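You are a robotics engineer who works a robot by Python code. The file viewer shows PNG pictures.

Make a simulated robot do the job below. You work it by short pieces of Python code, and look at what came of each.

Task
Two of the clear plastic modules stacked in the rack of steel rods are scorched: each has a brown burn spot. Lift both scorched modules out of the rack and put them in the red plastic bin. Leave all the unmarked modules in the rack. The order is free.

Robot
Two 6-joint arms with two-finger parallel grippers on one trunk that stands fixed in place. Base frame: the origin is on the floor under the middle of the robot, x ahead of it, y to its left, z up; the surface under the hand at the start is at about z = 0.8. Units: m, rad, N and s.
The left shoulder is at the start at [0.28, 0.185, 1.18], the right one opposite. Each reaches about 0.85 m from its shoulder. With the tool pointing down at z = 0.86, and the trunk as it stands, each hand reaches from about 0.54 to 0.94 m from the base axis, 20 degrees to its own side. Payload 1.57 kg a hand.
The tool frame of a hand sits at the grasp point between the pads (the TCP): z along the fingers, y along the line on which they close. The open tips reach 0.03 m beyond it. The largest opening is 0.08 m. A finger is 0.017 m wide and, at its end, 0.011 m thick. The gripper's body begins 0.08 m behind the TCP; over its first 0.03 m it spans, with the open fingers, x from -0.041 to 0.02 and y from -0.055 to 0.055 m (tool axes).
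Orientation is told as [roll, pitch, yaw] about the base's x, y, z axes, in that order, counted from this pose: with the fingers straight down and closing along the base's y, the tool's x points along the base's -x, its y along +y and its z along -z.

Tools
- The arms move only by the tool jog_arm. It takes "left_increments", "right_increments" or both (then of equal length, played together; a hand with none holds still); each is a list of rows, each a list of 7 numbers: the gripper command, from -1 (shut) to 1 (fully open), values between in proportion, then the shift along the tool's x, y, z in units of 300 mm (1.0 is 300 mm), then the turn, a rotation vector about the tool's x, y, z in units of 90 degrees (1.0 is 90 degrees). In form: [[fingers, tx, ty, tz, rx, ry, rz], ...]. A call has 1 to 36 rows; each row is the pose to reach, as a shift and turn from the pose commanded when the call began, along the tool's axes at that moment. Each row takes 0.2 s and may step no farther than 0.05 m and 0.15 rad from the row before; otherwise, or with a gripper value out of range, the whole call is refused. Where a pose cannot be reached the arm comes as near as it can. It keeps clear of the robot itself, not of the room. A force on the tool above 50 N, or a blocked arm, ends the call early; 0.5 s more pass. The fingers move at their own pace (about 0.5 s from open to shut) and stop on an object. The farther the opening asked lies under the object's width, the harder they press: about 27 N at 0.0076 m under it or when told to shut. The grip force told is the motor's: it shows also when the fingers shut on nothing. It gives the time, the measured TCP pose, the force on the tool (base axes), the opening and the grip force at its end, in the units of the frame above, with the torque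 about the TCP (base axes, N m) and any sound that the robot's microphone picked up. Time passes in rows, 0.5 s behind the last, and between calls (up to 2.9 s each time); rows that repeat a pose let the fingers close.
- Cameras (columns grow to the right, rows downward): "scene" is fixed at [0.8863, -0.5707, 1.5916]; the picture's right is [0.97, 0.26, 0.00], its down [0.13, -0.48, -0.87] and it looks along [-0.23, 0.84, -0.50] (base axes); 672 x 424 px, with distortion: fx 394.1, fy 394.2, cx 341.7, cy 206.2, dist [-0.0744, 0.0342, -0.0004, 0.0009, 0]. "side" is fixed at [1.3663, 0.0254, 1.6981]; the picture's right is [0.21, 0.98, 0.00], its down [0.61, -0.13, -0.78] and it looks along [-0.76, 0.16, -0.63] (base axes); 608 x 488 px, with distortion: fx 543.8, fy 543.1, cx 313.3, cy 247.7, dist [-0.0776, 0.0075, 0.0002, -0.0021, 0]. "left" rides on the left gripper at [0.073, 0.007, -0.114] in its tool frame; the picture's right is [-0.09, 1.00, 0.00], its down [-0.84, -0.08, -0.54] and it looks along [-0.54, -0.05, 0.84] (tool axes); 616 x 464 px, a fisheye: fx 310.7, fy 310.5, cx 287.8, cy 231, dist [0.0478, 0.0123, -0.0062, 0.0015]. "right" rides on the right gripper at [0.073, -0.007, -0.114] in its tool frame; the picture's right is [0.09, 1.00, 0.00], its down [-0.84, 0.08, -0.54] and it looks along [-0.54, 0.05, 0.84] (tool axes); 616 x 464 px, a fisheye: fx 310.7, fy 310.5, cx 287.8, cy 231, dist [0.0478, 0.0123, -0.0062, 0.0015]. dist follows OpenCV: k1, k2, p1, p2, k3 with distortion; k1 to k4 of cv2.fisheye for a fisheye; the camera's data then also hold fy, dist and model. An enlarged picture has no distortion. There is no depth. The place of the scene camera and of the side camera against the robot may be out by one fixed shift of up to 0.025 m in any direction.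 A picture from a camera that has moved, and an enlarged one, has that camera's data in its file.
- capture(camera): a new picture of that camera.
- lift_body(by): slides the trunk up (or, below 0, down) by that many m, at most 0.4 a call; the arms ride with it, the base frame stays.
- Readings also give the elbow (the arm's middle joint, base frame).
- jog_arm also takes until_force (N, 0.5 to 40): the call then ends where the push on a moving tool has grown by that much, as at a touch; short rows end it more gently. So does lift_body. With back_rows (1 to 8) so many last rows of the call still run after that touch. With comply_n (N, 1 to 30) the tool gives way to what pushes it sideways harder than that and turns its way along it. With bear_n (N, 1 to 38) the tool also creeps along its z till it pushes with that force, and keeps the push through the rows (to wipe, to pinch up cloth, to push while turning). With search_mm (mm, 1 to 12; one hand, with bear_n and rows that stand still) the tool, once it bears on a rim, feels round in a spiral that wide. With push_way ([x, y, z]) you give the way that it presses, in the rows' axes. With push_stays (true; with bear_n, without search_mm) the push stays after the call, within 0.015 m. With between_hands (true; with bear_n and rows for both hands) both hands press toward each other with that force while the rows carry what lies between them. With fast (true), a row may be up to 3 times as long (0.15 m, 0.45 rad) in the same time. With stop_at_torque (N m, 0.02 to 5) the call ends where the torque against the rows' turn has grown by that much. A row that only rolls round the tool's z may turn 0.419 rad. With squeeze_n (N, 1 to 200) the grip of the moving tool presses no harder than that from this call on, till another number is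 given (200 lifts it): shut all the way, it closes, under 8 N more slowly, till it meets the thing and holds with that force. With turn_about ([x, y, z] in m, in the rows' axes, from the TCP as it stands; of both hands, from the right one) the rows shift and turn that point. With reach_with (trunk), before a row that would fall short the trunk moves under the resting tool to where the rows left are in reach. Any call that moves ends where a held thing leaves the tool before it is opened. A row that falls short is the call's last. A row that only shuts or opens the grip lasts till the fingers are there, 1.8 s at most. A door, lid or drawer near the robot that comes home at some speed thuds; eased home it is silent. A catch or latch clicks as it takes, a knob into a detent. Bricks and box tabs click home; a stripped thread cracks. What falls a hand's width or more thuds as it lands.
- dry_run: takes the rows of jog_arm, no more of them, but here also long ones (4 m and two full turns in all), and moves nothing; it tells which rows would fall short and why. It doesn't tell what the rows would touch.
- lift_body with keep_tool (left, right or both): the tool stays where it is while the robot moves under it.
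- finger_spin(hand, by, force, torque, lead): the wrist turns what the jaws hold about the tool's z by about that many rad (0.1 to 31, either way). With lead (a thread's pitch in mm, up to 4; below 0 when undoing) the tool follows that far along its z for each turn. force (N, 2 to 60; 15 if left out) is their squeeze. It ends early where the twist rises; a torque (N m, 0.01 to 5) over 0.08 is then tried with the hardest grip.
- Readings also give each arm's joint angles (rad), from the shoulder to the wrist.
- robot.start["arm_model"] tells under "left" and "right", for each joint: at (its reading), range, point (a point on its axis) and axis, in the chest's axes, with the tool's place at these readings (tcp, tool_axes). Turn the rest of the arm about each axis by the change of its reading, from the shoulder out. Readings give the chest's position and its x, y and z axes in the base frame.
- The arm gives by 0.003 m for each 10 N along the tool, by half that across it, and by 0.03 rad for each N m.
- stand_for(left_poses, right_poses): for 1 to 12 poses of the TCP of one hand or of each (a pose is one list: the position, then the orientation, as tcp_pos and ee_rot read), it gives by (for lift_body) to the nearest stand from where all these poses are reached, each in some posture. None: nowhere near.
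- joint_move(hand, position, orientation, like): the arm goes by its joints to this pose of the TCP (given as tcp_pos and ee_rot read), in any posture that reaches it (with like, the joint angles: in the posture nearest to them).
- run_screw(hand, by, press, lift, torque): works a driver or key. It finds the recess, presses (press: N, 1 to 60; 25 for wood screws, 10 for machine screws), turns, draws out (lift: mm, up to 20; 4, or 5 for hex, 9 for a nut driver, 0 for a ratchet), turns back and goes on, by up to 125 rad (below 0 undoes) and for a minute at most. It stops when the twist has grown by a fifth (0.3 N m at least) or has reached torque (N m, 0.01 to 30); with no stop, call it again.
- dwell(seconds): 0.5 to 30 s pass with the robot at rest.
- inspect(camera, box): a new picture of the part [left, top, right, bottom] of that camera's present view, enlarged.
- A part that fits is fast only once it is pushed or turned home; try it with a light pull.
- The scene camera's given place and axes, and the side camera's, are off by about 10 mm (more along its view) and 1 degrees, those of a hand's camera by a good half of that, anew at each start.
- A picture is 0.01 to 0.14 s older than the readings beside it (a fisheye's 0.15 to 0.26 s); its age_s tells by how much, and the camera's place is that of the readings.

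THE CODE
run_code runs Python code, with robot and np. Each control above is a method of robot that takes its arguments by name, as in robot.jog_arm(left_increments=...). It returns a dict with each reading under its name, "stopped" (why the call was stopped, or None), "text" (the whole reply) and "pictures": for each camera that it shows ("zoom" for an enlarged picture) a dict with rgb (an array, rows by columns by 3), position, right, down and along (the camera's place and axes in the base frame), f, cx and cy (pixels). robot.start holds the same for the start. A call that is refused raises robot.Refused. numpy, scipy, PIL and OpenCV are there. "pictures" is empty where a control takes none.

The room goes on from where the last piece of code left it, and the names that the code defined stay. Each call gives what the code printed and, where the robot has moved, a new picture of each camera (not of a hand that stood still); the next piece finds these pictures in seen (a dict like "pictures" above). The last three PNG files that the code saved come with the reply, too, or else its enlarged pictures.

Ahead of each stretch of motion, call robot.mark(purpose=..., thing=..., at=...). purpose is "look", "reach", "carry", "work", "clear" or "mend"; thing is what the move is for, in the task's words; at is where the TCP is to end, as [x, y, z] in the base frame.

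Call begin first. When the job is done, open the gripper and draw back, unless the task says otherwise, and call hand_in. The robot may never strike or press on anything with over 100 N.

Request:
begin()

```text
The code runs in /workdir/runs/start0.
clock: 0.0
left_tcp_pos: [0.635, 0.1841, 1.384]
left_ee_rot: [-0.001, 0.001, 0.0]
left_ft_force: [-0.3, 0.3, 0.6]
left_moment: [-0.03, 0.0, -0.01]
left_width: 0.0802
left_finger_force: 0.2
left_joint angles: [0.0, 0.147, 0.0, 1.161, 0.0, 1.834, 0.0]
left_elbow: [0.3616, 0.1863, 1.4986]
right_tcp_pos: [0.5933, -0.1375, 1.3845]
right_ee_rot: [0.0, 0.0, 0.001]
right_ft_force: [0.6, 0.1, -0.3]
right_moment: [0.0, 0.0, -0.02]
right_width: 0.08
right_finger_force: 0.1
right_joint angles: [-0.148, 0.017, 0.0, 1.318, 0.0, 1.806, 0.148]
right_elbow: [0.3217, -0.1806, 1.5068]
trunk travel left (down, up): [-0.775, 0.215]
chest position: [0.2808, -0.0005, 1.1795]
chest axes: [[1.0, 0.0, -0.0001], [0.0, 1.0, 0.0], [0.0001, 0.0, 1.0]]
at 0 s; pictures: scene, right, left, side
```

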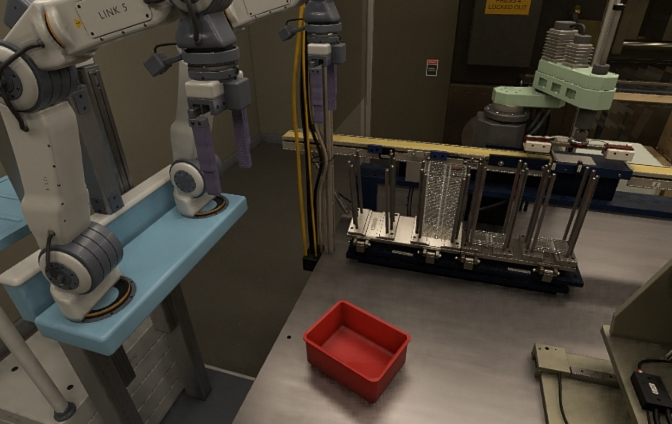

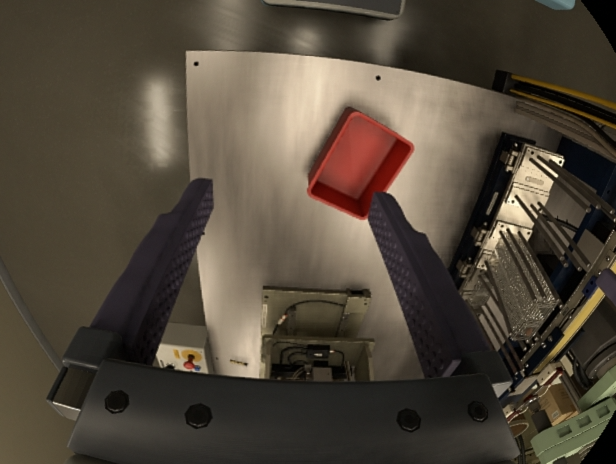

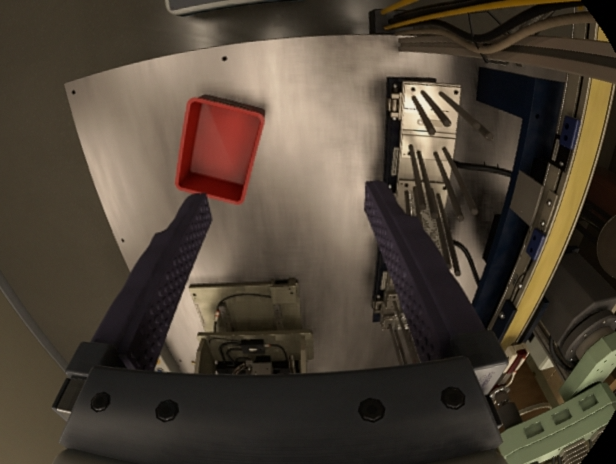

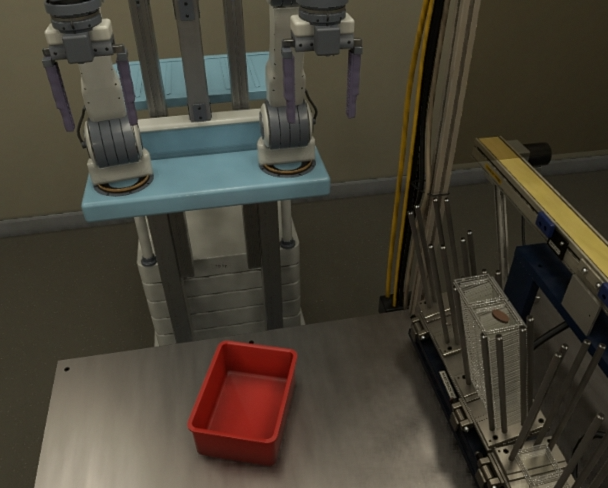

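```python
print(robot.start.keys())
for k,v in robot.start['pictures'].items():
    print(k,{a:(b if a!='rgb' else b.shape) for a,b in v.items()})
print(robot.start['arm_model'])
r1=robot.inspect(camera='side',box=[420,240,570,390])
r2=robot.inspect(camera='scene',box=[330,120,630,310])
r3=robot.inspect(camera='side',box=[400,180,608,488])
print(r1['text'])
```

```text
dict_keys(['stopped', 'text', 'clock', 'left_tcp_pos', 'left_ee_rot', 'left_ft_force', 'left_moment', 'left_width', 'left_finger_force', 'left_joint angles', 'left_elbow', 'right_tcp_pos', 'right_ee_rot', 'right_ft_force', 'right_moment', 'right_width', 'right_finger_force', 'right_joint angles', 'right_elbow', 'trunk travel left (down, up)', 'chest position', 'chest axes', 'pictures', 'arm_model'])
scene {'position': array([ 0.8863, -0.5707,  1.5916]), 'right': array([0.9657, 0.2596, 0.    ]), 'down': array([ 0.1287, -0.4787, -0.8685]), 'along': array([-0.2254,  0.8387, -0.4957]), 'f': 394.1, 'cx': 341.7, 'cy': 206.2, 'fy': 394.2, 'dist': array([-0.0744,  0.0342, -0.0004,  0.0009,  0.    ]), 'model': 'radial', 'age_s': 0.03, 'rgb': (424, 672, 3)}
right {'position': array([ 0.52  , -0.1434,  1.4991]), 'right': array([-0.0937,  0.9956,  0.0018]), 'down': array([0.8375, 0.0778, 0.5409]), 'along': array([ 0.5384,  0.0522, -0.8411]), 'f': 310.7, 'cx': 287.8, 'cy': 231.0, 'fy': 310.5, 'dist': array([ 0.0478,  0.0123, -0.0062,  0.0015]), 'model': 'fisheye', 'age_s': 0.177, 'rgb': (464, 616, 3)}
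left {'position': array([0.5612, 0.1919, 1.4997]), 'right': array([0.0921, 0.9957, 0.0011]), 'down': array([ 0.8374, -0.0781,  0.541 ]), 'along': array([ 0.5388, -0.0489, -0.841 ]), 'f': 310.7, 'cx': 287.8, 'cy': 231.0, 'fy': 310.5, 'dist': array([ 0.0478,  0.0123, -0.0062,  0.0015]), 'model': 'fisheye', 'age_s': 0.226, 'rgb': (464, 616, 3)}
side {'position': array([1.3663, 0.0254, 1.6981]), 'right': array([0.2112, 0.9775, 0.    ]), 'down': array([ 0.612 , -0.1322, -0.7797]), 'along': array([-0.7622,  0.1646, -0.6261]), 'f': 543.8, 'cx': 313.3, 'cy': 247.7, 'fy': 543.1, 'dist': array([-0.0776,  0.0075,  0.0002, -0.0021,  0.    ]), 'model': 'radial', 'age_s': 0.049, 'rgb': (488, 608, 3)}
{'left': {'at': [0.0, 0.14696, 0.0, 1.16012, 0.0, 1.83452, 0.0], 'range': [[-1.95477, 1.95477], [-0.31416, 2.70526], [0.0, 0.0], [0.03491, 2.56563], [-2.86234, 2.86234], [-2.00713, 2.00713], [-3.00197, 3.00197]], 'point': [[-0.0001, 0.185, -0.0999], [-0.0001, 0.185, 0.0001], [0.0143, 0.185, 0.0976], [0.0831, 0.185, 0.32], [0.1639, 0.185, 0.3786], [0.3551, 0.185, 0.4302], [0.3552, 0.185, 0.3602]], 'axis': [[-0.0001, 0.0, 1.0], [0.0, 1.0, 0.0], [0.0, 0.0, 0.0], [0.0, 1.0, 0.0], [-0.9654, 0.0, -0.2608], [0.0, 1.0, 0.0001], [-0.0001, -0.0001, 1.0]], 'slides': [False, False, False, False, False, False, False], 'tcp': [0.3552, 0.185, 0.2052], 'tool_axes': [[-1.0, 0.0, -0.0001], [0.0, 1.0, 0.0001], [0.0001, 0.0001, -1.0]]}, 'right': {'at': [-0.14853, 0.0178, 0.0, 1.31807, 0.0, 1.80572, 0.14853], 'range': [[-1.95477, 1.95477], [-0.31416, 2.70526], [0.0, 0.0], [0.03491, 2.56563], [-2.86234, 2.86234], [-2.00713, 2.00713], [-3.00197, 3.00197]], 'point': [[-0.0001, -0.185, -0.0999], [-0.0001, -0.185, 0.0001], [0.0016, -0.1847, 0.0987], [0.0408, -0.1789, 0.328], [0.1223, -0.1667, 0.3843], [0.3128, -0.1382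, 0.4304], [0.3129, -0.1382, 0.3604]], 'axis': [[0.0001, 0.0, -1.0], [-0.148, 0.989, 0.0], [0.0, 0.0, 0.0], [-0.148, 0.989, 0.0], [0.9618, 0.144, 0.2329], [-0.148, 0.989, -0.0001], [0.0002, 0.0, -1.0]], 'slides': [False, False, False, False, False, False, False], 'tcp': [0.3129, -0.1382, 0.2054], 'tool_axes': [[-1.0, 0.0, -0.0002], [0.0, 1.0, 0.0], [0.0002, 0.0, -1.0]]}}
3.16 times; it has an f, cx and cy of its own
at 0 s; pictures: 002_zoom.png, 003_zoom.png, 004_zoom.png
```

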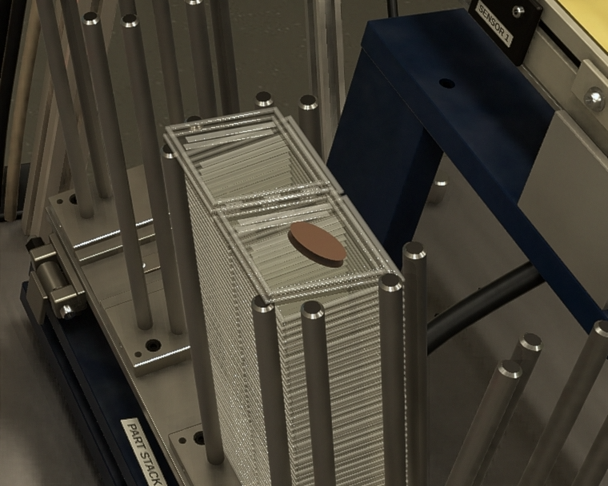

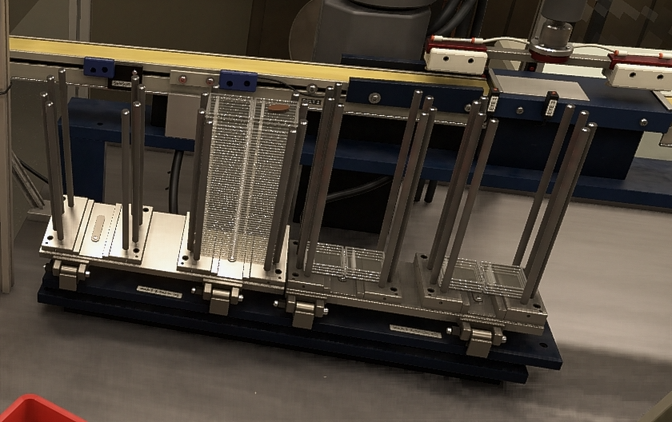

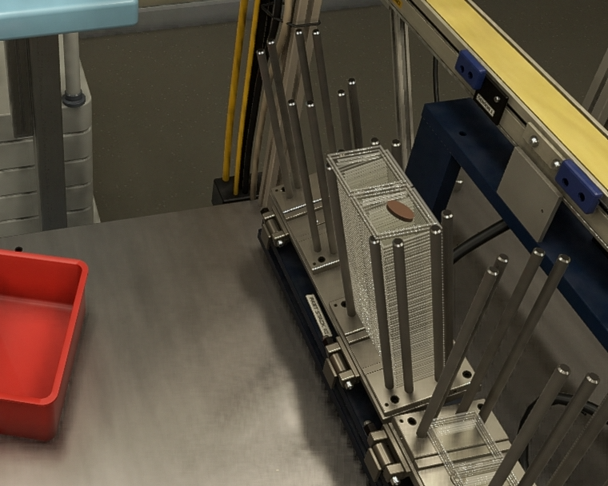

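```python
r1=robot.inspect(camera='side',box=[445,260,545,345])
r2=robot.inspect(camera='scene',box=[405,145,485,205])
r3=robot.inspect(camera='scene',box=[455,205,585,280])
print(r1['text'],r2['text'])
```

```text
5.60 times; it has an f, cx and cy of its own 6.98 times; it has an f, cx and cy of its own
at 0 s; pictures: 005_zoom.png, 006_zoom.png, 007_zoom.png
```

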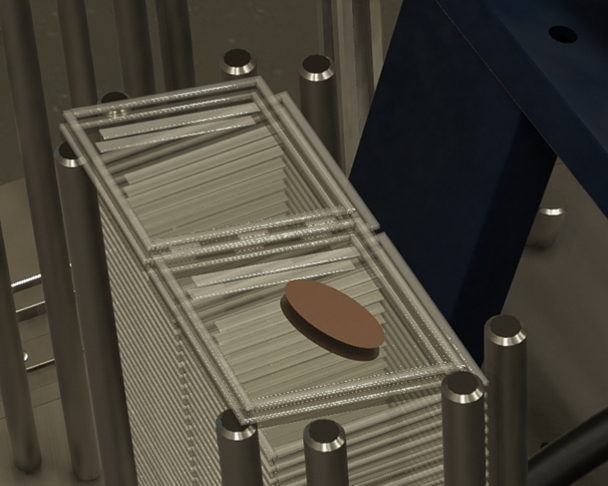

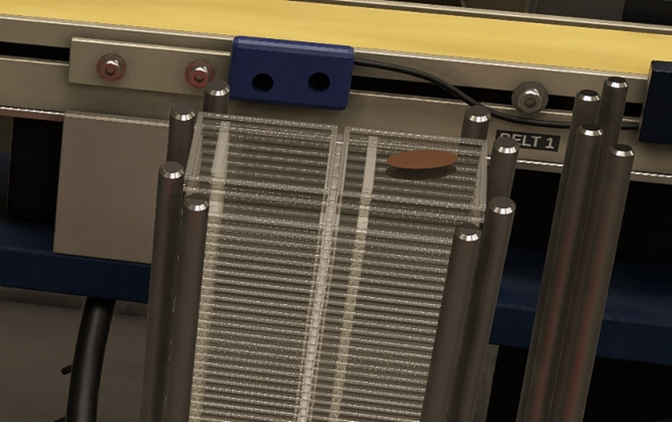

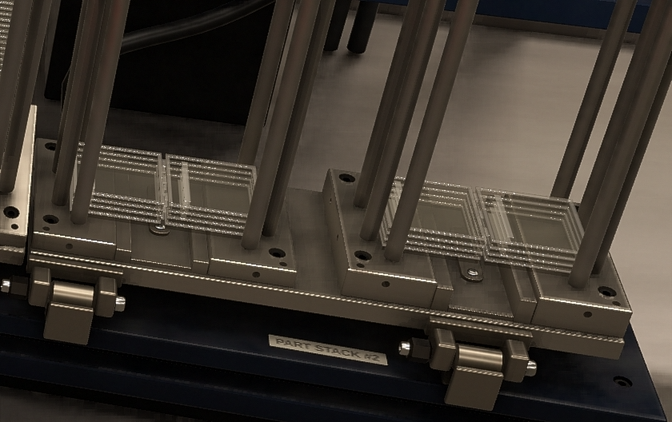

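```python
import cv2
from PIL import Image, ImageDraw
from scipy.spatial.transform import Rotation as Rot
def ray(p,u,v):
    f=p['f']; fy=p.get('fy',f)
    K=np.array([[f,0,p['cx']],[0,fy,p['cy']],[0,0,1.]])
    pt=np.array([[[u,v]]],float)
    m=p.get('model')
    if m=='fisheye': x,y=cv2.fisheye.undistortPoints(pt,K,np.array(p['dist'],float))[0,0]
    elif m=='radial' and 'dist' in p: x,y=cv2.undistortPoints(pt,K,np.array(p['dist'],float))[0,0]
    else: x,y=(u-p['cx'])/f,(v-p['cy'])/fy
    d=x*np.array(p['right'])+y*np.array(p['down'])+np.array(p['along'])
    return np.array(p['position']),d/np.linalg.norm(d)
def proj(p,P):
    P=np.atleast_2d(P).astype(float)-p['position']
    c=np.stack([P@p['right'],P@p['down'],P@p['along']],1)
    f=p['f']; fy=p.get('fy',f)
    K=np.array([[f,0,p['cx']],[0,fy,p['cy']],[0,0,1.]])
    m=p.get('model')
    if m=='fisheye': return cv2.fisheye.projectPoints(c[None],np.zeros(3),np.zeros(3),K,np.array(p['dist'],float))[0][0]
    if m=='radial' and 'dist' in p: return cv2.projectPoints(c,np.zeros(3),np.zeros(3),K,np.array(p['dist'],float))[0][:,0]
    return np.stack([c[:,0]/c[:,2]*f+p['cx'],c[:,1]/c[:,2]*fy+p['cy']],1)
def tri(*rays):
    A=np.zeros((3,3));b=np.zeros(3)
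    for o,d in rays:
        M=np.eye(3)-np.outer(d,d);A+=M;b+=M@o
    P=np.linalg.solve(A,b)
    return P,[float(np.linalg.norm(np.cross(P-o,d))) for o,d in rays]
def onz(p,u,v,z):
    o,d=ray(p,u,v); return o+d*(z-o[2])/d[2]
zs=r1['pictures']['zoom']; zc=r2['pictures']['zoom']
print({a:b for a,b in zs.items() if a!='rgb'})
print({a:b for a,b in zc.items() if a!='rgb'})
np.set_printoptions(precision=4,suppress=True)
pairs={'spot':((335,313),(422,160)),
'rod near-left front':((71,152),(195,201)),
'rod near-left end':((115,97),(171,168)),
'rod near end back':((238,59),(182,114)),
'rod near back':((316,66),(217,88)),
'rod far front':((236,424),(467,231)),
'rod far end f':((325,431),(502,204)),
'rod far end b':((462,384),(505,143)),
'rod far back':((506,326),(477,113)),
'corner near front':((63,113),(186,178)),
'corner near back':((260,78),(200,114)),
'corner far front':((244,410),(484,206)),
'corner far back':((482,368),(488,141)),
}
for k,(a,b) in pairs.items():
    print(k,*tri(ray(zs,*a),ray(zc,*b)))
Image.fromarray(zs['rgb']).resize((1216,972),Image.LANCZOS).save('a.png')
Image.fromarray(zc['rgb']).resize((1344,844),Image.LANCZOS).save('b.png')
```

```text
{'position': array([1.3663, 0.0254, 1.6981]), 'right': array([0.2112, 0.9775, 0.    ]), 'down': array([ 0.612 , -0.1322, -0.7797]), 'along': array([-0.7622,  0.1646, -0.6261]), 'f': 3045.4, 'cx': -729.1, 'cy': -69.4, 'age_s': 0.049}
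{'position': array([ 0.8863, -0.5707,  1.5916]), 'right': array([0.9657, 0.2596, 0.    ]), 'down': array([ 0.1287, -0.4787, -0.8685]), 'along': array([-0.2254,  0.8387, -0.4957]), 'f': 2748.9, 'cx': -390.0, 'cy': 430.8, 'age_s': 0.03}
spot [0.9336 0.3715 1.1885] [0.0018487913501557315, 0.0018487913501560771]
rod near-left front [0.8576 0.3417 1.1764] [0.0021062152292999, 0.002106215229299851]
rod near-left end [0.8469 0.3573 1.1818] [0.001452382466506582, 0.0014523824665066407]
rod near end back [0.8474 0.3892 1.1895] [0.001680089925986192, 0.0016800899259864603]
rod near back [0.8587 0.4038 1.1947] [0.0021372643635191365, 0.0021372643635193624]
rod far front [0.9509 0.3408 1.1767] [0.0019983743226098306, 0.001998374322610185]
rod far end f [0.9618 0.356  1.182 ] [0.0015479109428315312, 0.0015479109428313204]
rod far end b [0.962  0.3872 1.1914] [0.002153439742005031, 0.0021534397420048816]
rod far back [0.9516 0.4028 1.1957] [0.0018813781986777882, 0.0018813781986775698]
corner near front [0.8534 0.3396 1.186 ] [0.001840437631367444, 0.0018404376313676182]
corner near back [0.854  0.3922 1.1886] [0.0020340163663738055, 0.00203401636637387]
corner far front [0.9552 0.3385 1.1874] [0.0025262949945145203, 0.002526294994514659]
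corner far back [0.9565 0.3961 1.1882] [0.0017160535683579657, 0.0017160535683581493]
at 0 s; pictures: a.png, b.png
```

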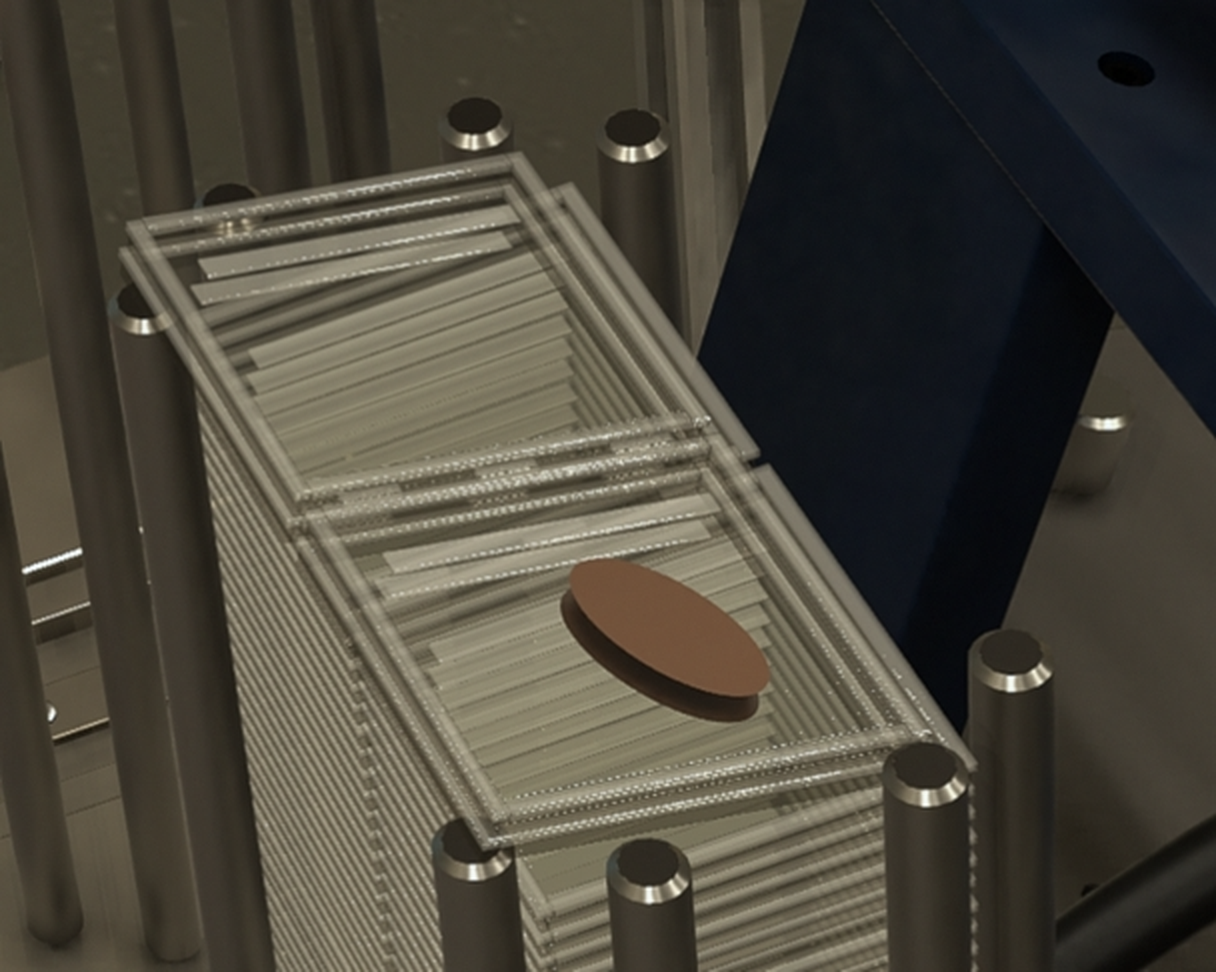

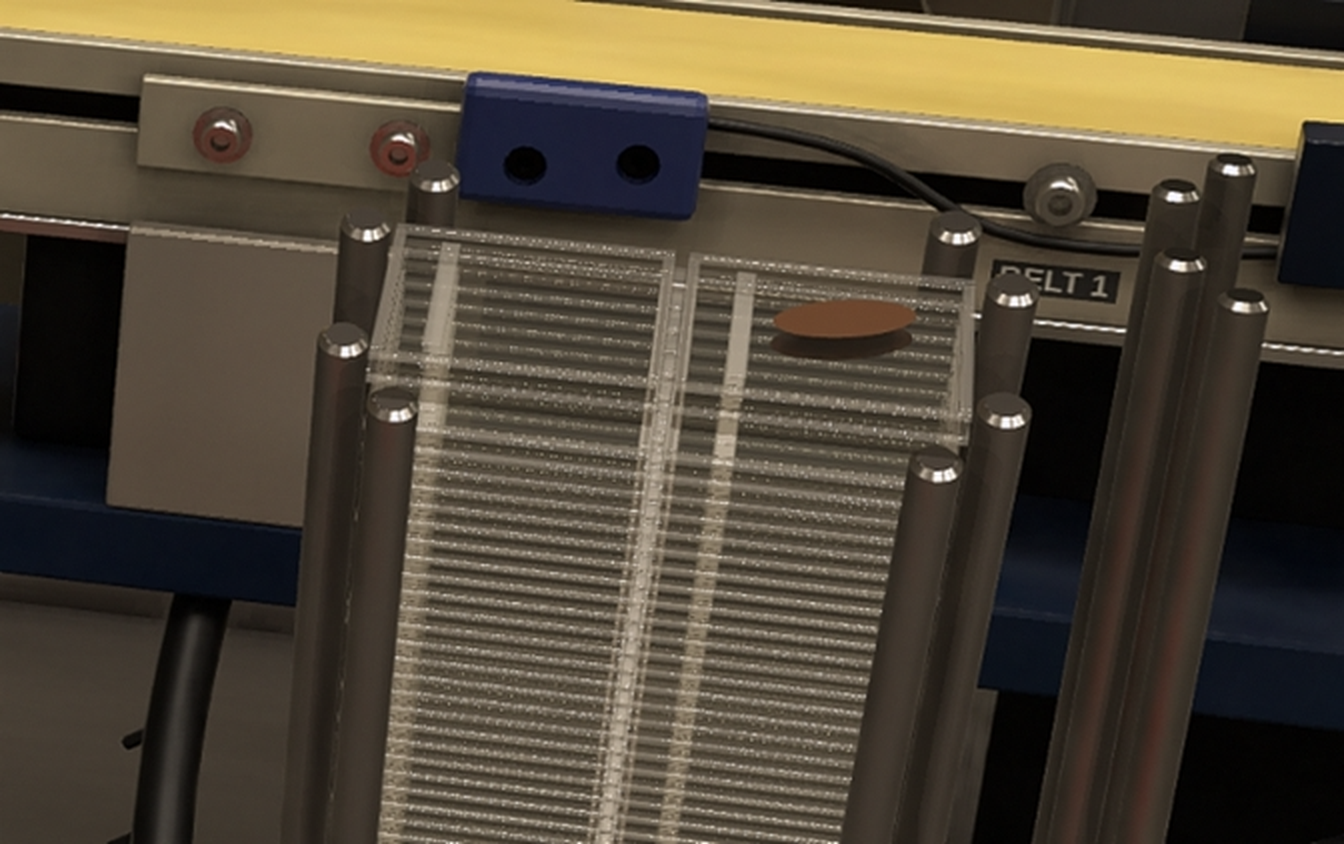

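```python
r4=robot.inspect(camera='right',box=[490,260,590,360])
r5=robot.inspect(camera='left',box=[340,150,480,300])
r6=robot.inspect(camera='side',box=[270,30,380,135])
print(r4['text'],r5['text'])
print({a:b for a,b in r4['pictures']['zoom'].items() if a!='rgb'})
```

```text
2.85 times; it has an f, cx and cy of its own 3.59 times; it has an f, cx and cy of its own
{'position': array([ 0.52  , -0.1434,  1.4991]), 'right': array([-0.0937,  0.9956,  0.0018]), 'down': array([0.8375, 0.0778, 0.5409]), 'along': array([ 0.5384,  0.0522, -0.8411]), 'f': 885.6, 'cx': -657.7, 'cy': -11.5, 'age_s': 0.177}
at 0 s; pictures: 008_zoom.png, 009_zoom.png, 010_zoom.png
```

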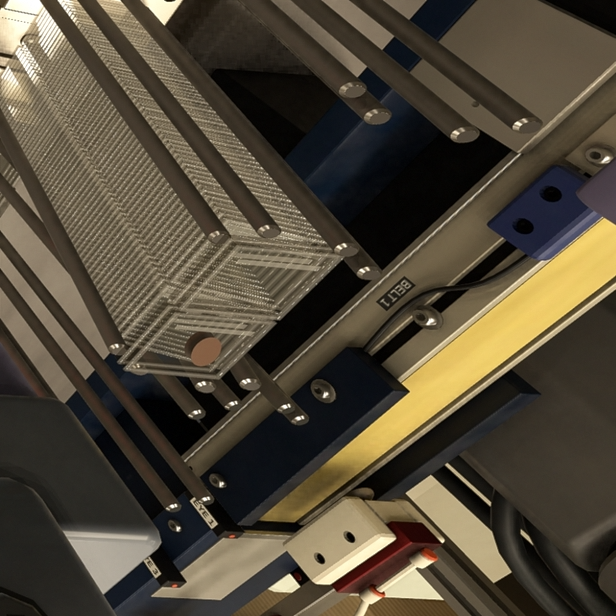

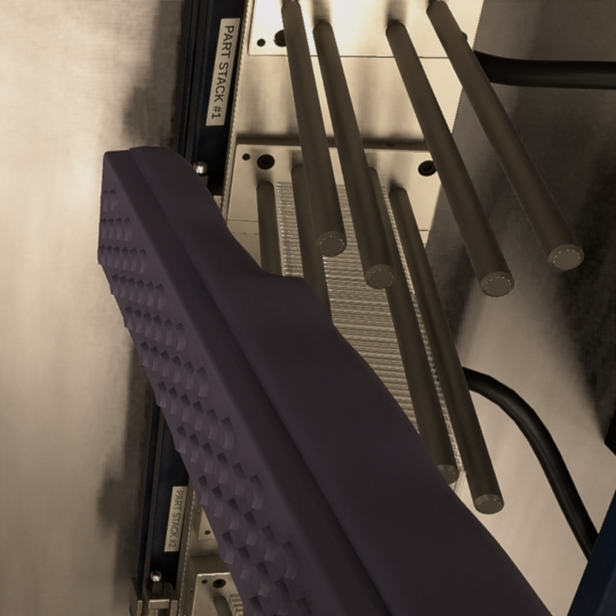

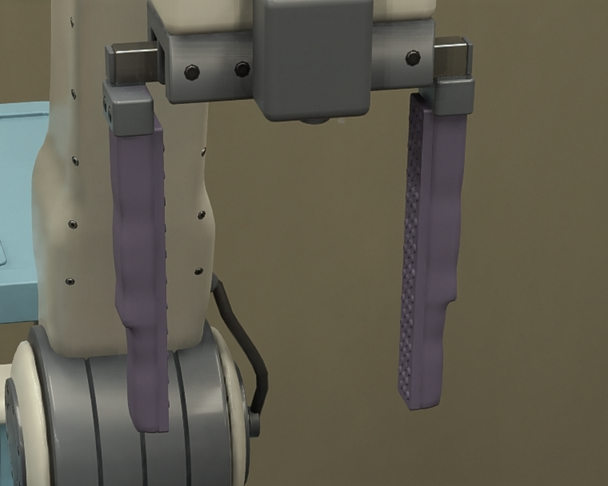

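```python
r7=robot.inspect(camera='right',box=[505,292,555,342])
zr=r7['pictures']['zoom']
r8=robot.inspect(camera='scene',box=[170,80,370,220])
r9=robot.inspect(camera='side',box=[30,40,150,150])
print(r7['text'],r8['text'],r9['text'])
Image.fromarray(zr['rgb']).resize((1232,1232),Image.LANCZOS).save('a.png')
Image.fromarray(r8['pictures']['zoom']['rgb']).resize((1344,844),Image.LANCZOS).save('b.png')
Image.fromarray(r9['pictures']['zoom']['rgb']).save('c.png')
```

```text
6.15 times; it has an f, cx and cy of its own 2.96 times; it has an f, cx and cy of its own 4.19 times; it has an f, cx and cy of its own
at 0 s; pictures: a.png, b.png, c.png
```

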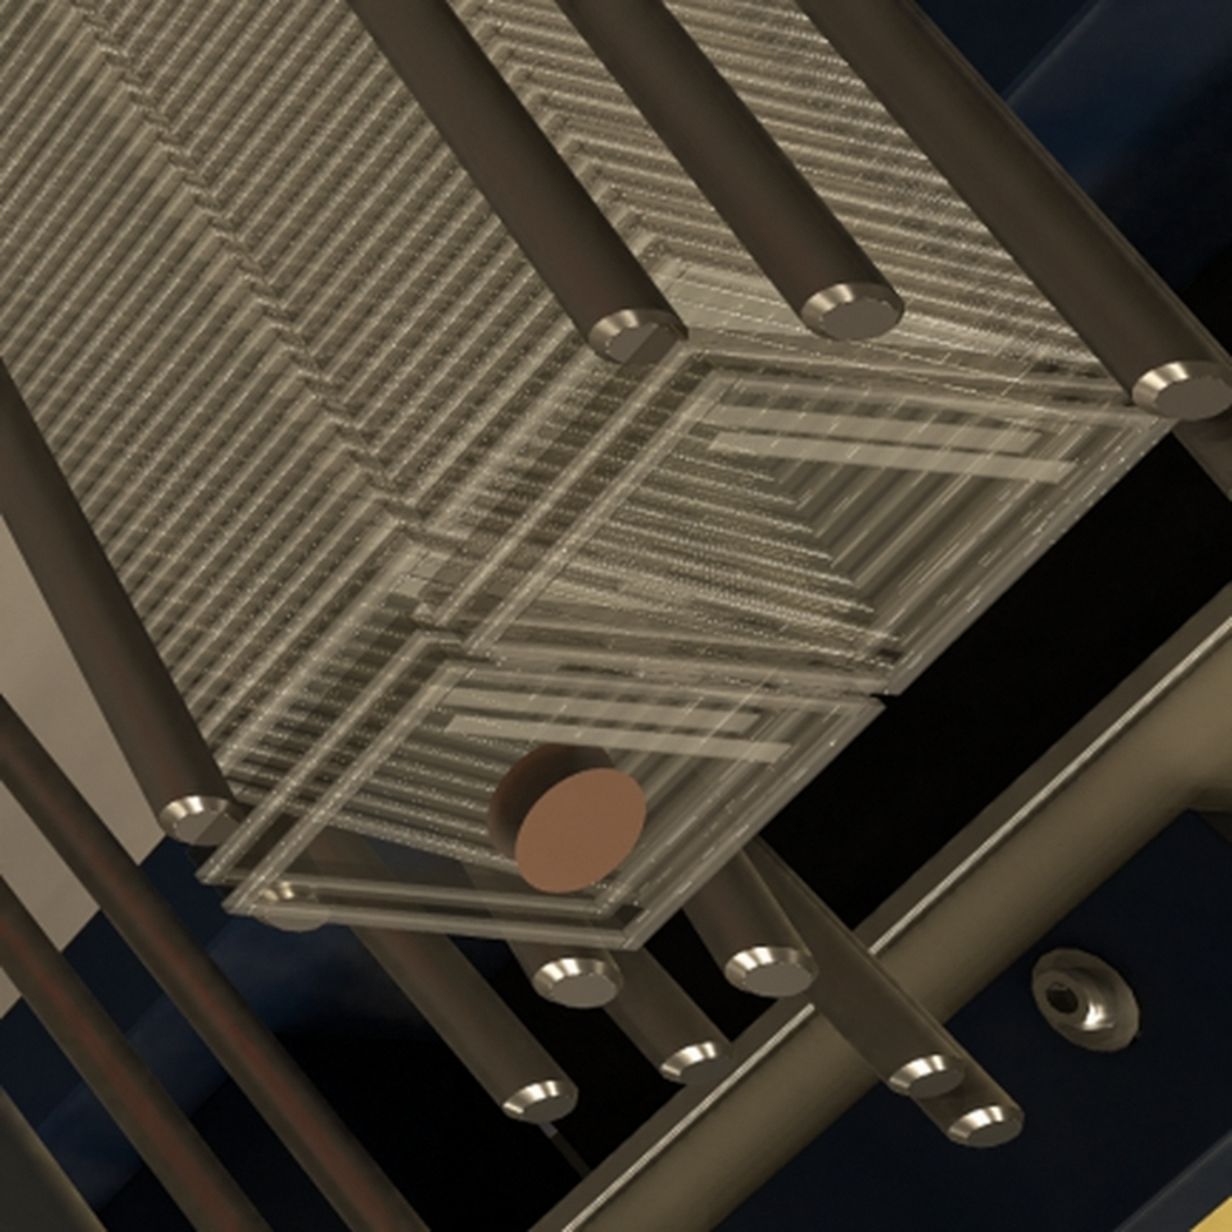

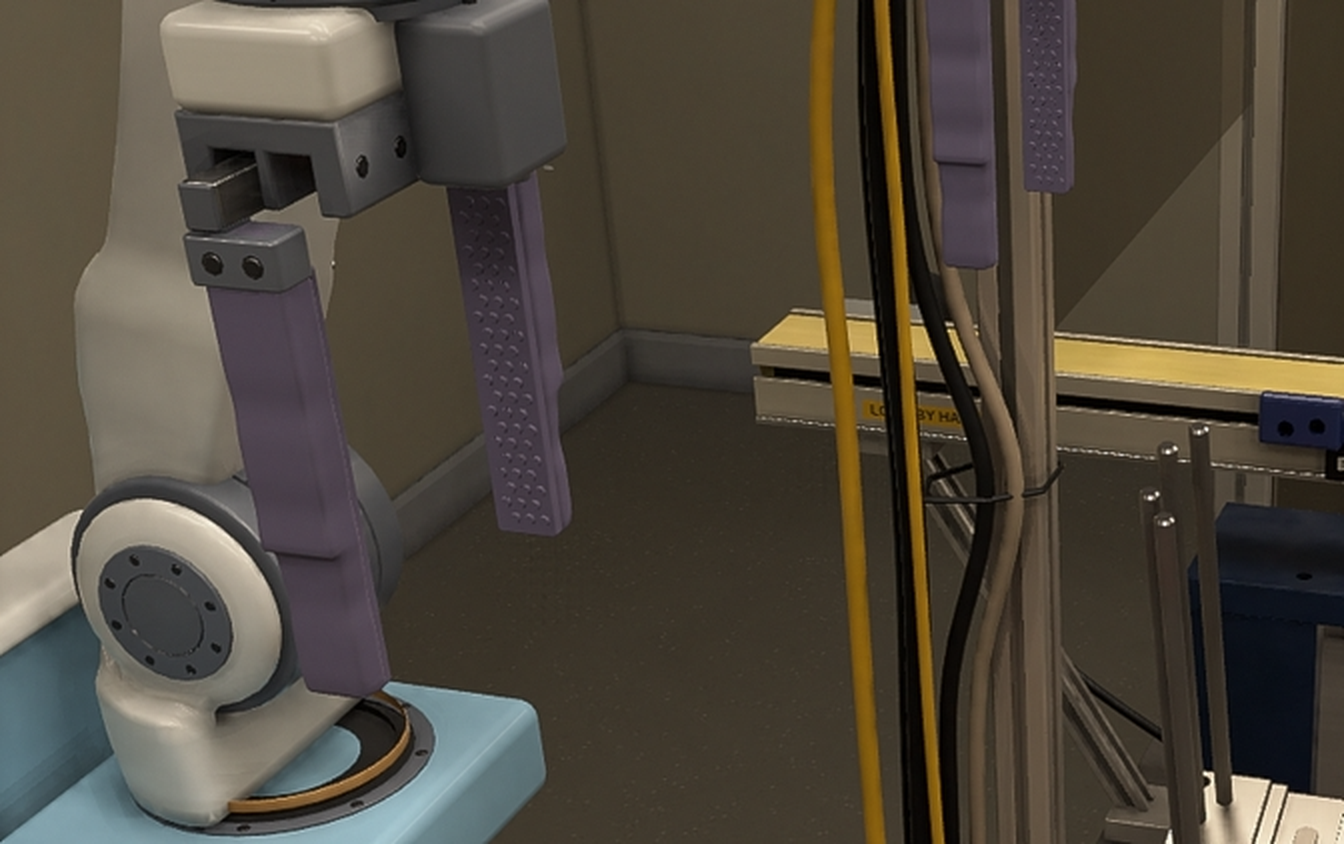

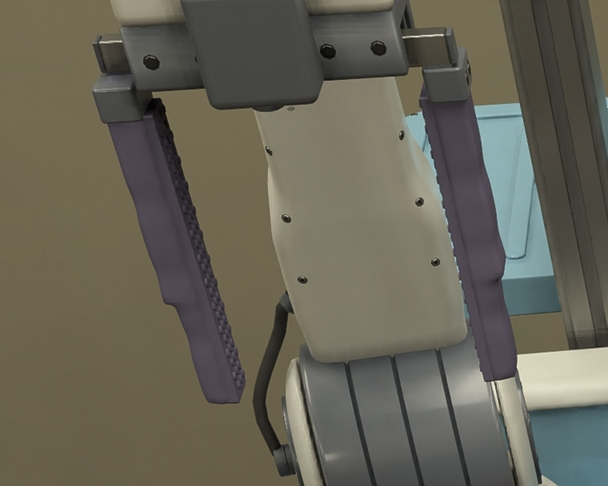

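```python
b1=robot.inspect(camera='side',box=[170,330,320,475])['pictures']['zoom']
b2=robot.inspect(camera='scene',box=[280,290,430,410])['pictures']['zoom']
b3=robot.inspect(camera='left',box=[160,85,285,215])['pictures']['zoom']
```

```text
at 0 s; pictures: 014_zoom.png, 015_zoom.png, 016_zoom.png
```

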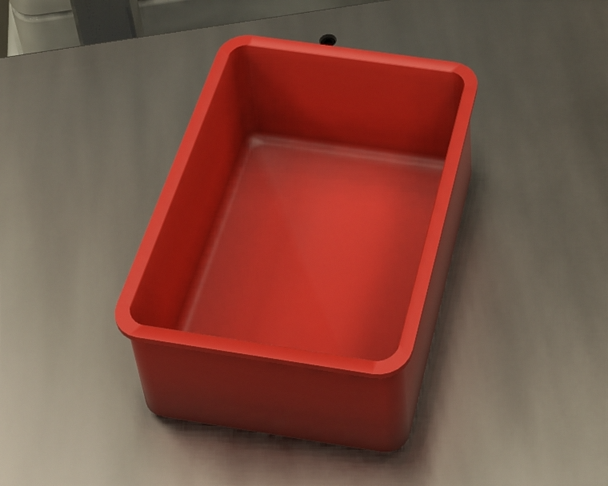

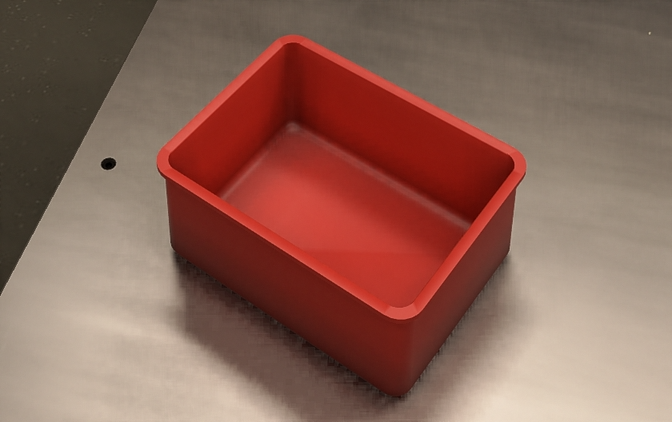

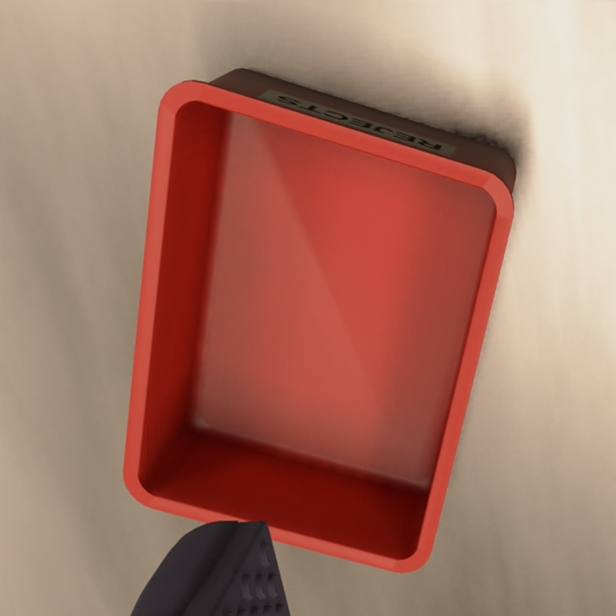

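```python
c1=robot.inspect(camera='side',box=[395,180,495,275])['pictures']['zoom']
c2=robot.inspect(camera='scene',box=[335,135,425,195])['pictures']['zoom']
c3=robot.inspect(camera='left',box=[395,80,505,290])['pictures']['zoom']
```

```text
at 0 s; pictures: 017_zoom.png, 018_zoom.png, 019_zoom.png
```

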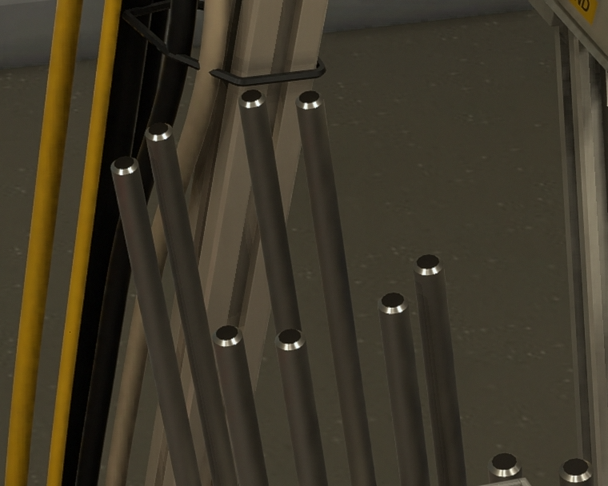

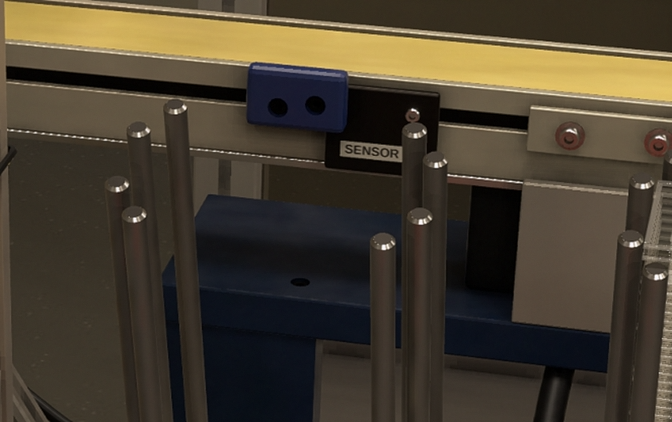

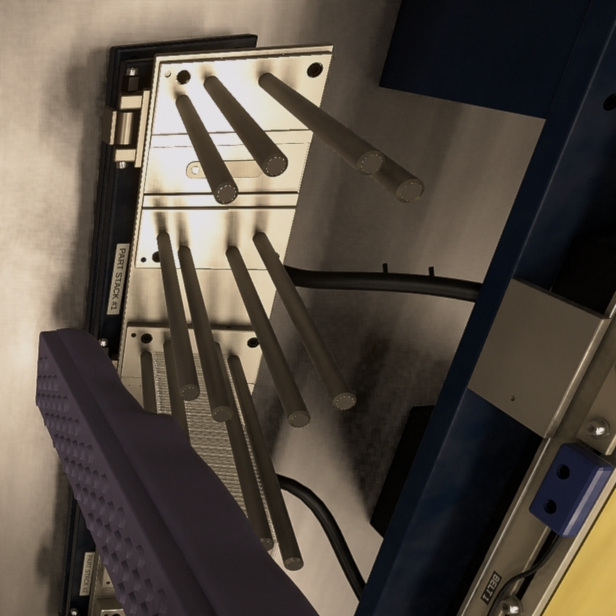

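```python
d1=robot.inspect(camera='left',box=[170,175,230,235])['pictures']['zoom']
d2=robot.inspect(camera='left',box=[350,165,410,225])['pictures']['zoom']
d3=robot.inspect(camera='right',box=[295,95,425,225])['pictures']['zoom']
```

```text
at 0 s; pictures: 020_zoom.png, 021_zoom.png, 022_zoom.png
```

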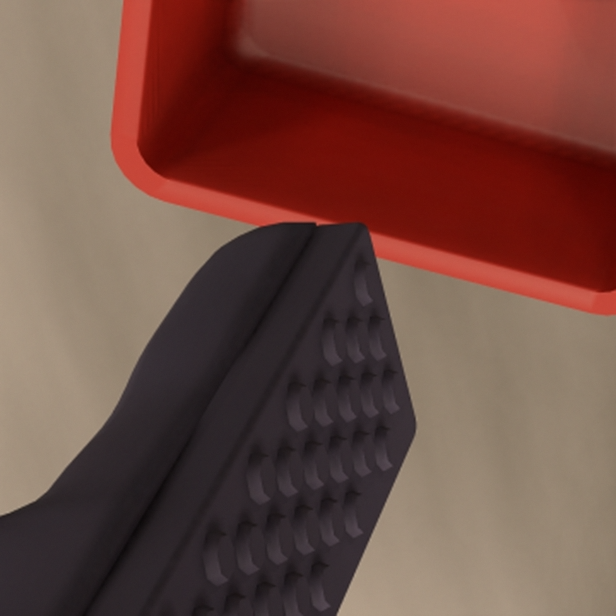

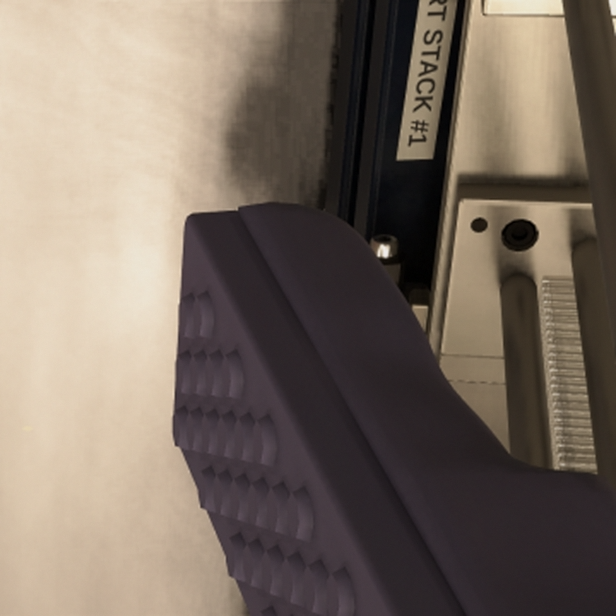

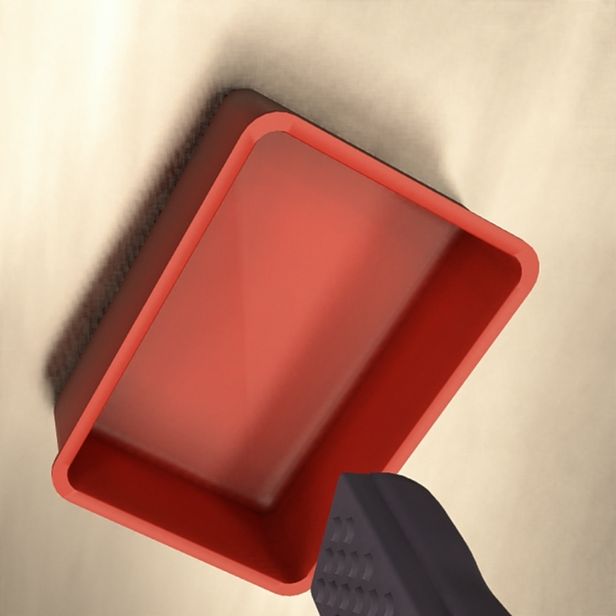

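```python
from scipy.optimize import least_squares
S=robot.start; P0=S['pictures']
R0=np.diag([-1.,1,-1])
def toolR(rpy): return Rot.from_euler('xyz',rpy).as_matrix()@R0
z6=r6['pictures']['zoom'];z8=r8['pictures']['zoom'];z9=r9['pictures']['zoom'];z4=r4['pictures']['zoom'];z5=r5['pictures']['zoom']
obs=[]
def add(cam,pic,d,s=1.,sig=1.,pose=None):
    for k,(u,v) in d.items():
        obs.append(dict(cam=cam,pic=pic,name=k,uv=np.array([(u+.5)/s-.5,(v+.5)/s-.5]),sig=sig))
add('side',c1,dict(A1=(124,163),A2=(159,129),A3=(251,96),A4=(309,96),A5=(227,333),A6=(289,336),A7=(392,300),A8=(428,262),B3=(505,462),B4=(576,467)))
add('scene',c2,dict(A1=(134,211),A2=(117,181),A3=(138,126),A4=(175,104),A5=(383,238),A6=(419,212),A7=(434,157),A8=(414,128)))
add('left',c3,dict(A1=(226,193),A2=(275,165),A3=(370,162),A4=(410,190),A5=(189,392),A6=(222,414),A7=(298,418),A8=(345,401),B3=(266,543),B4=(293,564)))
add('side',zs,dict(B1=(140,301),B3=(474,116),B4=(632,128),B5=(472,838),B6=(650,861),B7=(925,766),B8=(1011,652),spot=(670,627)),2)
add('scene',zc,dict(B1=(392,400),B2=(343,334),B3=(364,220),B4=(434,172),B5=(936,459),B6=(1004,405),B7=(1012,286),B8=(955,222),spot=(845,318)),2)
add('right',zr,dict(B1=(640,346),B2=(857,318),B3=(1190,398),B5=(202,827),B7=(580,989),B8=(774,977),spot=(581,830)),2)
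add('side',b1,dict(h1=(327,39)));add('scene',b2,dict(h1=(108,163)))
add('left',P0['left'],dict(h1=(224,58.5),h2=(73,92)),sig=.7);add('right',P0['right'],dict(h1=(378,77.5),h2=(196,64)),sig=.7);add('side',P0['side'],dict(h2=(66.5,369)),sig=.7)
# finger tips: F<hand><y sign><tool x sign>
add('scene',z8,{'FR++':(497,529),'FR+-':(556,536),'FL++':(1024,191),'FL+-':(1066,193)},2,1.)
add('side',z6,{'FL+-':(410,410),'FL++':(398,398),'FL--':(168,432)},1,1.5)
add('side',z9,{'FR--':(240,403),'FR+-':(486,381)},1,1.5)
add('left',d1,{'FL-+':(368,222),'FL--':(417,430)},1,3);add('left',d2,{'FL++':(186,213),'FL+-':(173,445)},1,3)
add('right',d3,{'FR++':(342,473),'FR+-':(311,592)},1,2)
cams=['scene','side','left','right']
for o in obs:
    if o['cam'] in('left','right'): o['Rt']=toolR(S[o['cam']+'_ee_rot'])
    if o['name'][0]=='F':
        h={'L':'left','R':'right'}[o['name'][1]]
        o['hp']=(np.array(S[h+'_tcp_pos']),toolR(S[h+'_ee_rot']),S[h+'_width'])
def corr(pic,c,Rt=None):
    q=dict(pic); Rt=np.eye(3) if Rt is None else Rt
    dR=Rot.from_rotvec(Rt@c[3:]).as_matrix()
    q['position']=pic['position']+Rt@c[:3]
    for k in('right','down','along'): q[k]=dR@pic[k]
    return q
def solve(obs,verbose=True):
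    names=sorted({o['name'] for o in obs if o['name'][0]!='F'})
    X0=[tri(*[ray(o['pic'],*o['uv']) for o in obs if o['name']==n])[0] for n in names]
    def res(x,split=False):
        C={c:x[6*i:6*i+6] for i,c in enumerate(cams)}; g=x[24:27]; X=dict(zip(names,x[27:].reshape(-1,3)))
        r=[]
        for o in obs:
            if o['name'][0]=='F':
                p,R,w=o['hp']; sy=1 if o['name'][2]=='+' else -1; sx=1 if o['name'][3]=='+' else -1
                Pw=p+R@np.array([sx*(.0085+g[0]),sy*(w/2+g[1]),.03+g[2]])
            else: Pw=X[o['name']]
            r.append((proj(corr(o['pic'],C[o['cam']],o.get('Rt')),Pw)[0]-o['uv'])/o['sig'])
        if split: return r,C,g,X
        pr=[C[c]/(np.array([.012]*3+[.015]*3) if c in('scene','side') else np.array([.004]*3+[.008]*3)) for c in cams]
        return np.concatenate(r+pr+[g/np.array([.0005,.0005,.001])])
    s=least_squares(res,np.concatenate([np.zeros(27),np.ravel(X0)]),loss='soft_l1',x_scale=.01)
    r,C,g,X=res(s.x,True)
    if verbose:
        print('rms',np.sqrt(np.mean(np.square(r))))
        for o,e in zip(obs,r):
            if np.abs(e).max()>1.5: print(o['cam'],o['name'],e)
        for c in cams: print(c,C[c])
        print(g)
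        cov=np.linalg.inv(s.jac.T@s.jac); sd=np.sqrt(np.diag(cov))[27:].reshape(-1,3)
        for n,d in zip(names,sd): print(n,X[n],d)
    return C,g,X
C,g,X=solve(obs)
```

```text
rms 0.6531915314571185
left B3 [-1.6148  0.2354]
side FL++ [-0.0612 -5.1251]
left FL+- [-0.0477 -3.8098]
scene [ 0.0078 -0.017   0.0172 -0.0141  0.0077  0.0162]
side [ 0.0086 -0.0041  0.0094  0.0023  0.0053  0.0124]
left [-0.0018  0.0006  0.0029  0.0124  0.007  -0.0097]
right [-0.0022 -0.0017  0.0045  0.0088 -0.0033  0.0105]
[-0.0002  0.0006 -0.0002]
A1 [0.65   0.3407 1.1734] [0.0012 0.0009 0.0014]
A2 [0.6391 0.3566 1.1779] [0.0012 0.001  0.0014]
A3 [0.6389 0.3888 1.1873] [0.0012 0.0011 0.0014]
A4 [0.6497 0.4047 1.1918] [0.0012 0.0011 0.0014]
A5 [0.7455 0.3409 1.1732] [0.0012 0.0009 0.0014]
A6 [0.7562 0.3566 1.178 ] [0.0012 0.0009 0.0014]
A7 [0.756  0.3891 1.1868] [0.0012 0.001  0.0014]
A8 [0.7452 0.4052 1.1913] [0.0012 0.001  0.0014]
B1 [0.8452 0.3409 1.1728] [0.0013 0.0009 0.0016]
B2 [0.8342 0.3574 1.177 ] [0.0013 0.0011 0.0017]
B3 [0.8341 0.3898 1.1864] [0.0012 0.0009 0.0016]
B4 [0.8453 0.4053 1.1911] [0.0012 0.001  0.0017]
B5 [0.9407 0.3415 1.1726] [0.0013 0.0009 0.002 ]
B6 [0.9516 0.3577 1.177 ] [0.0013 0.001  0.0021]
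B7 [0.9516 0.39   1.1862] [0.0013 0.001  0.0021]
B8 [0.9405 0.4058 1.1908] [0.0013 0.001  0.002 ]
h1 [0.5591 0.0488 0.8035] [0.0032 0.0013 0.0027]
h2 [ 0.5603 -0.3444  0.8026] [0.0034 0.002  0.0033]
spot [0.9225 0.3735 1.1835] [0.0013 0.001  0.0019]
at 0 s; pictures: none, as the robot has not moved
```

```python
RL=toolR(S['left_ee_rot']);RR=toolR(S['right_ee_rot'])
def cs(p): return corr(p,C['side'])
def cc(p): return corr(p,C['scene'])
def h(u,v): return ((u+.5)/2-.5,(v+.5)/2-.5)
Zs,Zc,Zr=cs(zs),cc(zc),corr(zr,C['right'],RR)
cor={'1nf':((128,222),(373,352),(712,370)),'1nb':((520,153),(398,226),(1160,412)),'1ff':((497,822),(968,415),(226,911)),'1fb':((930,728),(974,282),(636,947)),
'2nf':((119,250),(368,378),(683,340)),'2ff':((487,846),(965,443),(198,880))}
for k,(a,b,c) in cor.items(): print(k,*tri(ray(Zs,*h(*a)),ray(Zc,*h(*b)),ray(Zr,*h(*c))))
print('spot2',*tri(ray(Zs,*h(660,653)),ray(Zc,*h(841,341)),ray(Zr,*h(553,803))))
print('3 mid back',*tri(ray(Zs,*h(759,456)),ray(Zr,*h(893,695))))
B1,B2,B3,B4=cs(b1),cc(b2),corr(b3,C['left'],RL),corr(d3,C['right'],RR)
rim={'near -y':((238,46),(170,163),(182,105),(264,133)),'near +y':((461,76),(292,43),(492,191),(521,262)),'far +y':((392,357),(513,163),(413,556),None),'far -y':((134,319),(403,306),(143,489),(70,484))}
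rimP={}
for k,v in rim.items():
    P,e=tri(*[ray(p,*uv) for p,uv in zip((B1,B2,B3,B4),v) if uv]); rimP[k]=P; print(k,P,np.round(e,4))
print('centre',np.mean(list(rimP.values()),0))
d=(rimP['far +y']+rimP['far -y']-rimP['near +y']-rimP['near -y'])/2; print(np.linalg.norm(d),np.degrees(np.arctan2(d[1],d[0])))
d=(rimP['far +y']-rimP['far -y']+rimP['near +y']-rimP['near -y'])/2; print(np.linalg.norm(d),np.degrees(np.arctan2(d[1],d[0])))
print('floor corner',*tri(ray(B2,293,128),ray(B4,455,225)), *tri(ray(B1,252,140),ray(B3,228,110)), *tri(ray(B3,193,428),ray(B4,92,428)))
e1=robot.inspect(camera='side',box=[340,0,540,250])['pictures']['zoom']
e2=robot.inspect(camera='scene',box=[240,0,400,280])['pictures']['zoom']
e3=robot.inspect(camera='left',box=[350,0,616,150])['pictures']['zoom']
```

```text
1nf [0.8404 0.3396 1.1819] [0.00032863011313830667, 0.0008582911473429669, 0.0008337277241728423]
1nb [0.84   0.3935 1.1839] [0.000437824511575554, 0.00033338659410310365, 0.0006660974332329556]
1ff [0.9454 0.3404 1.1818] [0.0005353878635877324, 0.0006053008173143556, 0.00016972874382457855]
1fb [0.9448 0.3949 1.1843] [0.00027476795389161796, 0.000398378504714924, 0.00014828075018608272]
2nf [0.8401 0.3394 1.1771] [0.0002564854521875665, 0.0005838164568121086, 0.0004547381944541354]
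2ff [0.9454 0.3401 1.1771] [0.00014108018143643865, 0.0003288594199669891, 0.00025980280426034783]
spot2 [0.9225 0.3731 1.1793] [0.00017822237979317506, 0.00014212053613886914, 0.000307906306476792]
3 mid back [0.8953 0.3996 1.1811] [0.00017809555358054484, 0.00017809555358058165]
near -y [ 0.635  -0.0086  0.8913] [0.0021 0.0012 0.0005 0.0015]
near +y [0.6823 0.1213 0.8897] [0.0007 0.0021 0.0004 0.0013]
far +y [0.859  0.0548 0.8898] [0.0007 0.0013 0.0015]
far -y [ 0.8107 -0.0744  0.8924] [0.0007 0.001  0.0006 0.0006]
centre [0.7468 0.0233 0.8908]
0.1881577814288527 -20.570740819679166
0.13812987300959179 69.73887482137316
floor corner [0.6864 0.1162 0.8075] [0.0006372467528270704, 0.000637246752826961] [ 0.6481 -0.0081  0.8217] [0.001468031171260816, 0.0014680311712608292] [ 0.7996 -0.0604  0.843 ] [0.0009712297755406208, 0.0009712297755402069]
at 0 s; pictures: 023_zoom.png, 024_zoom.png, 025_zoom.png
```

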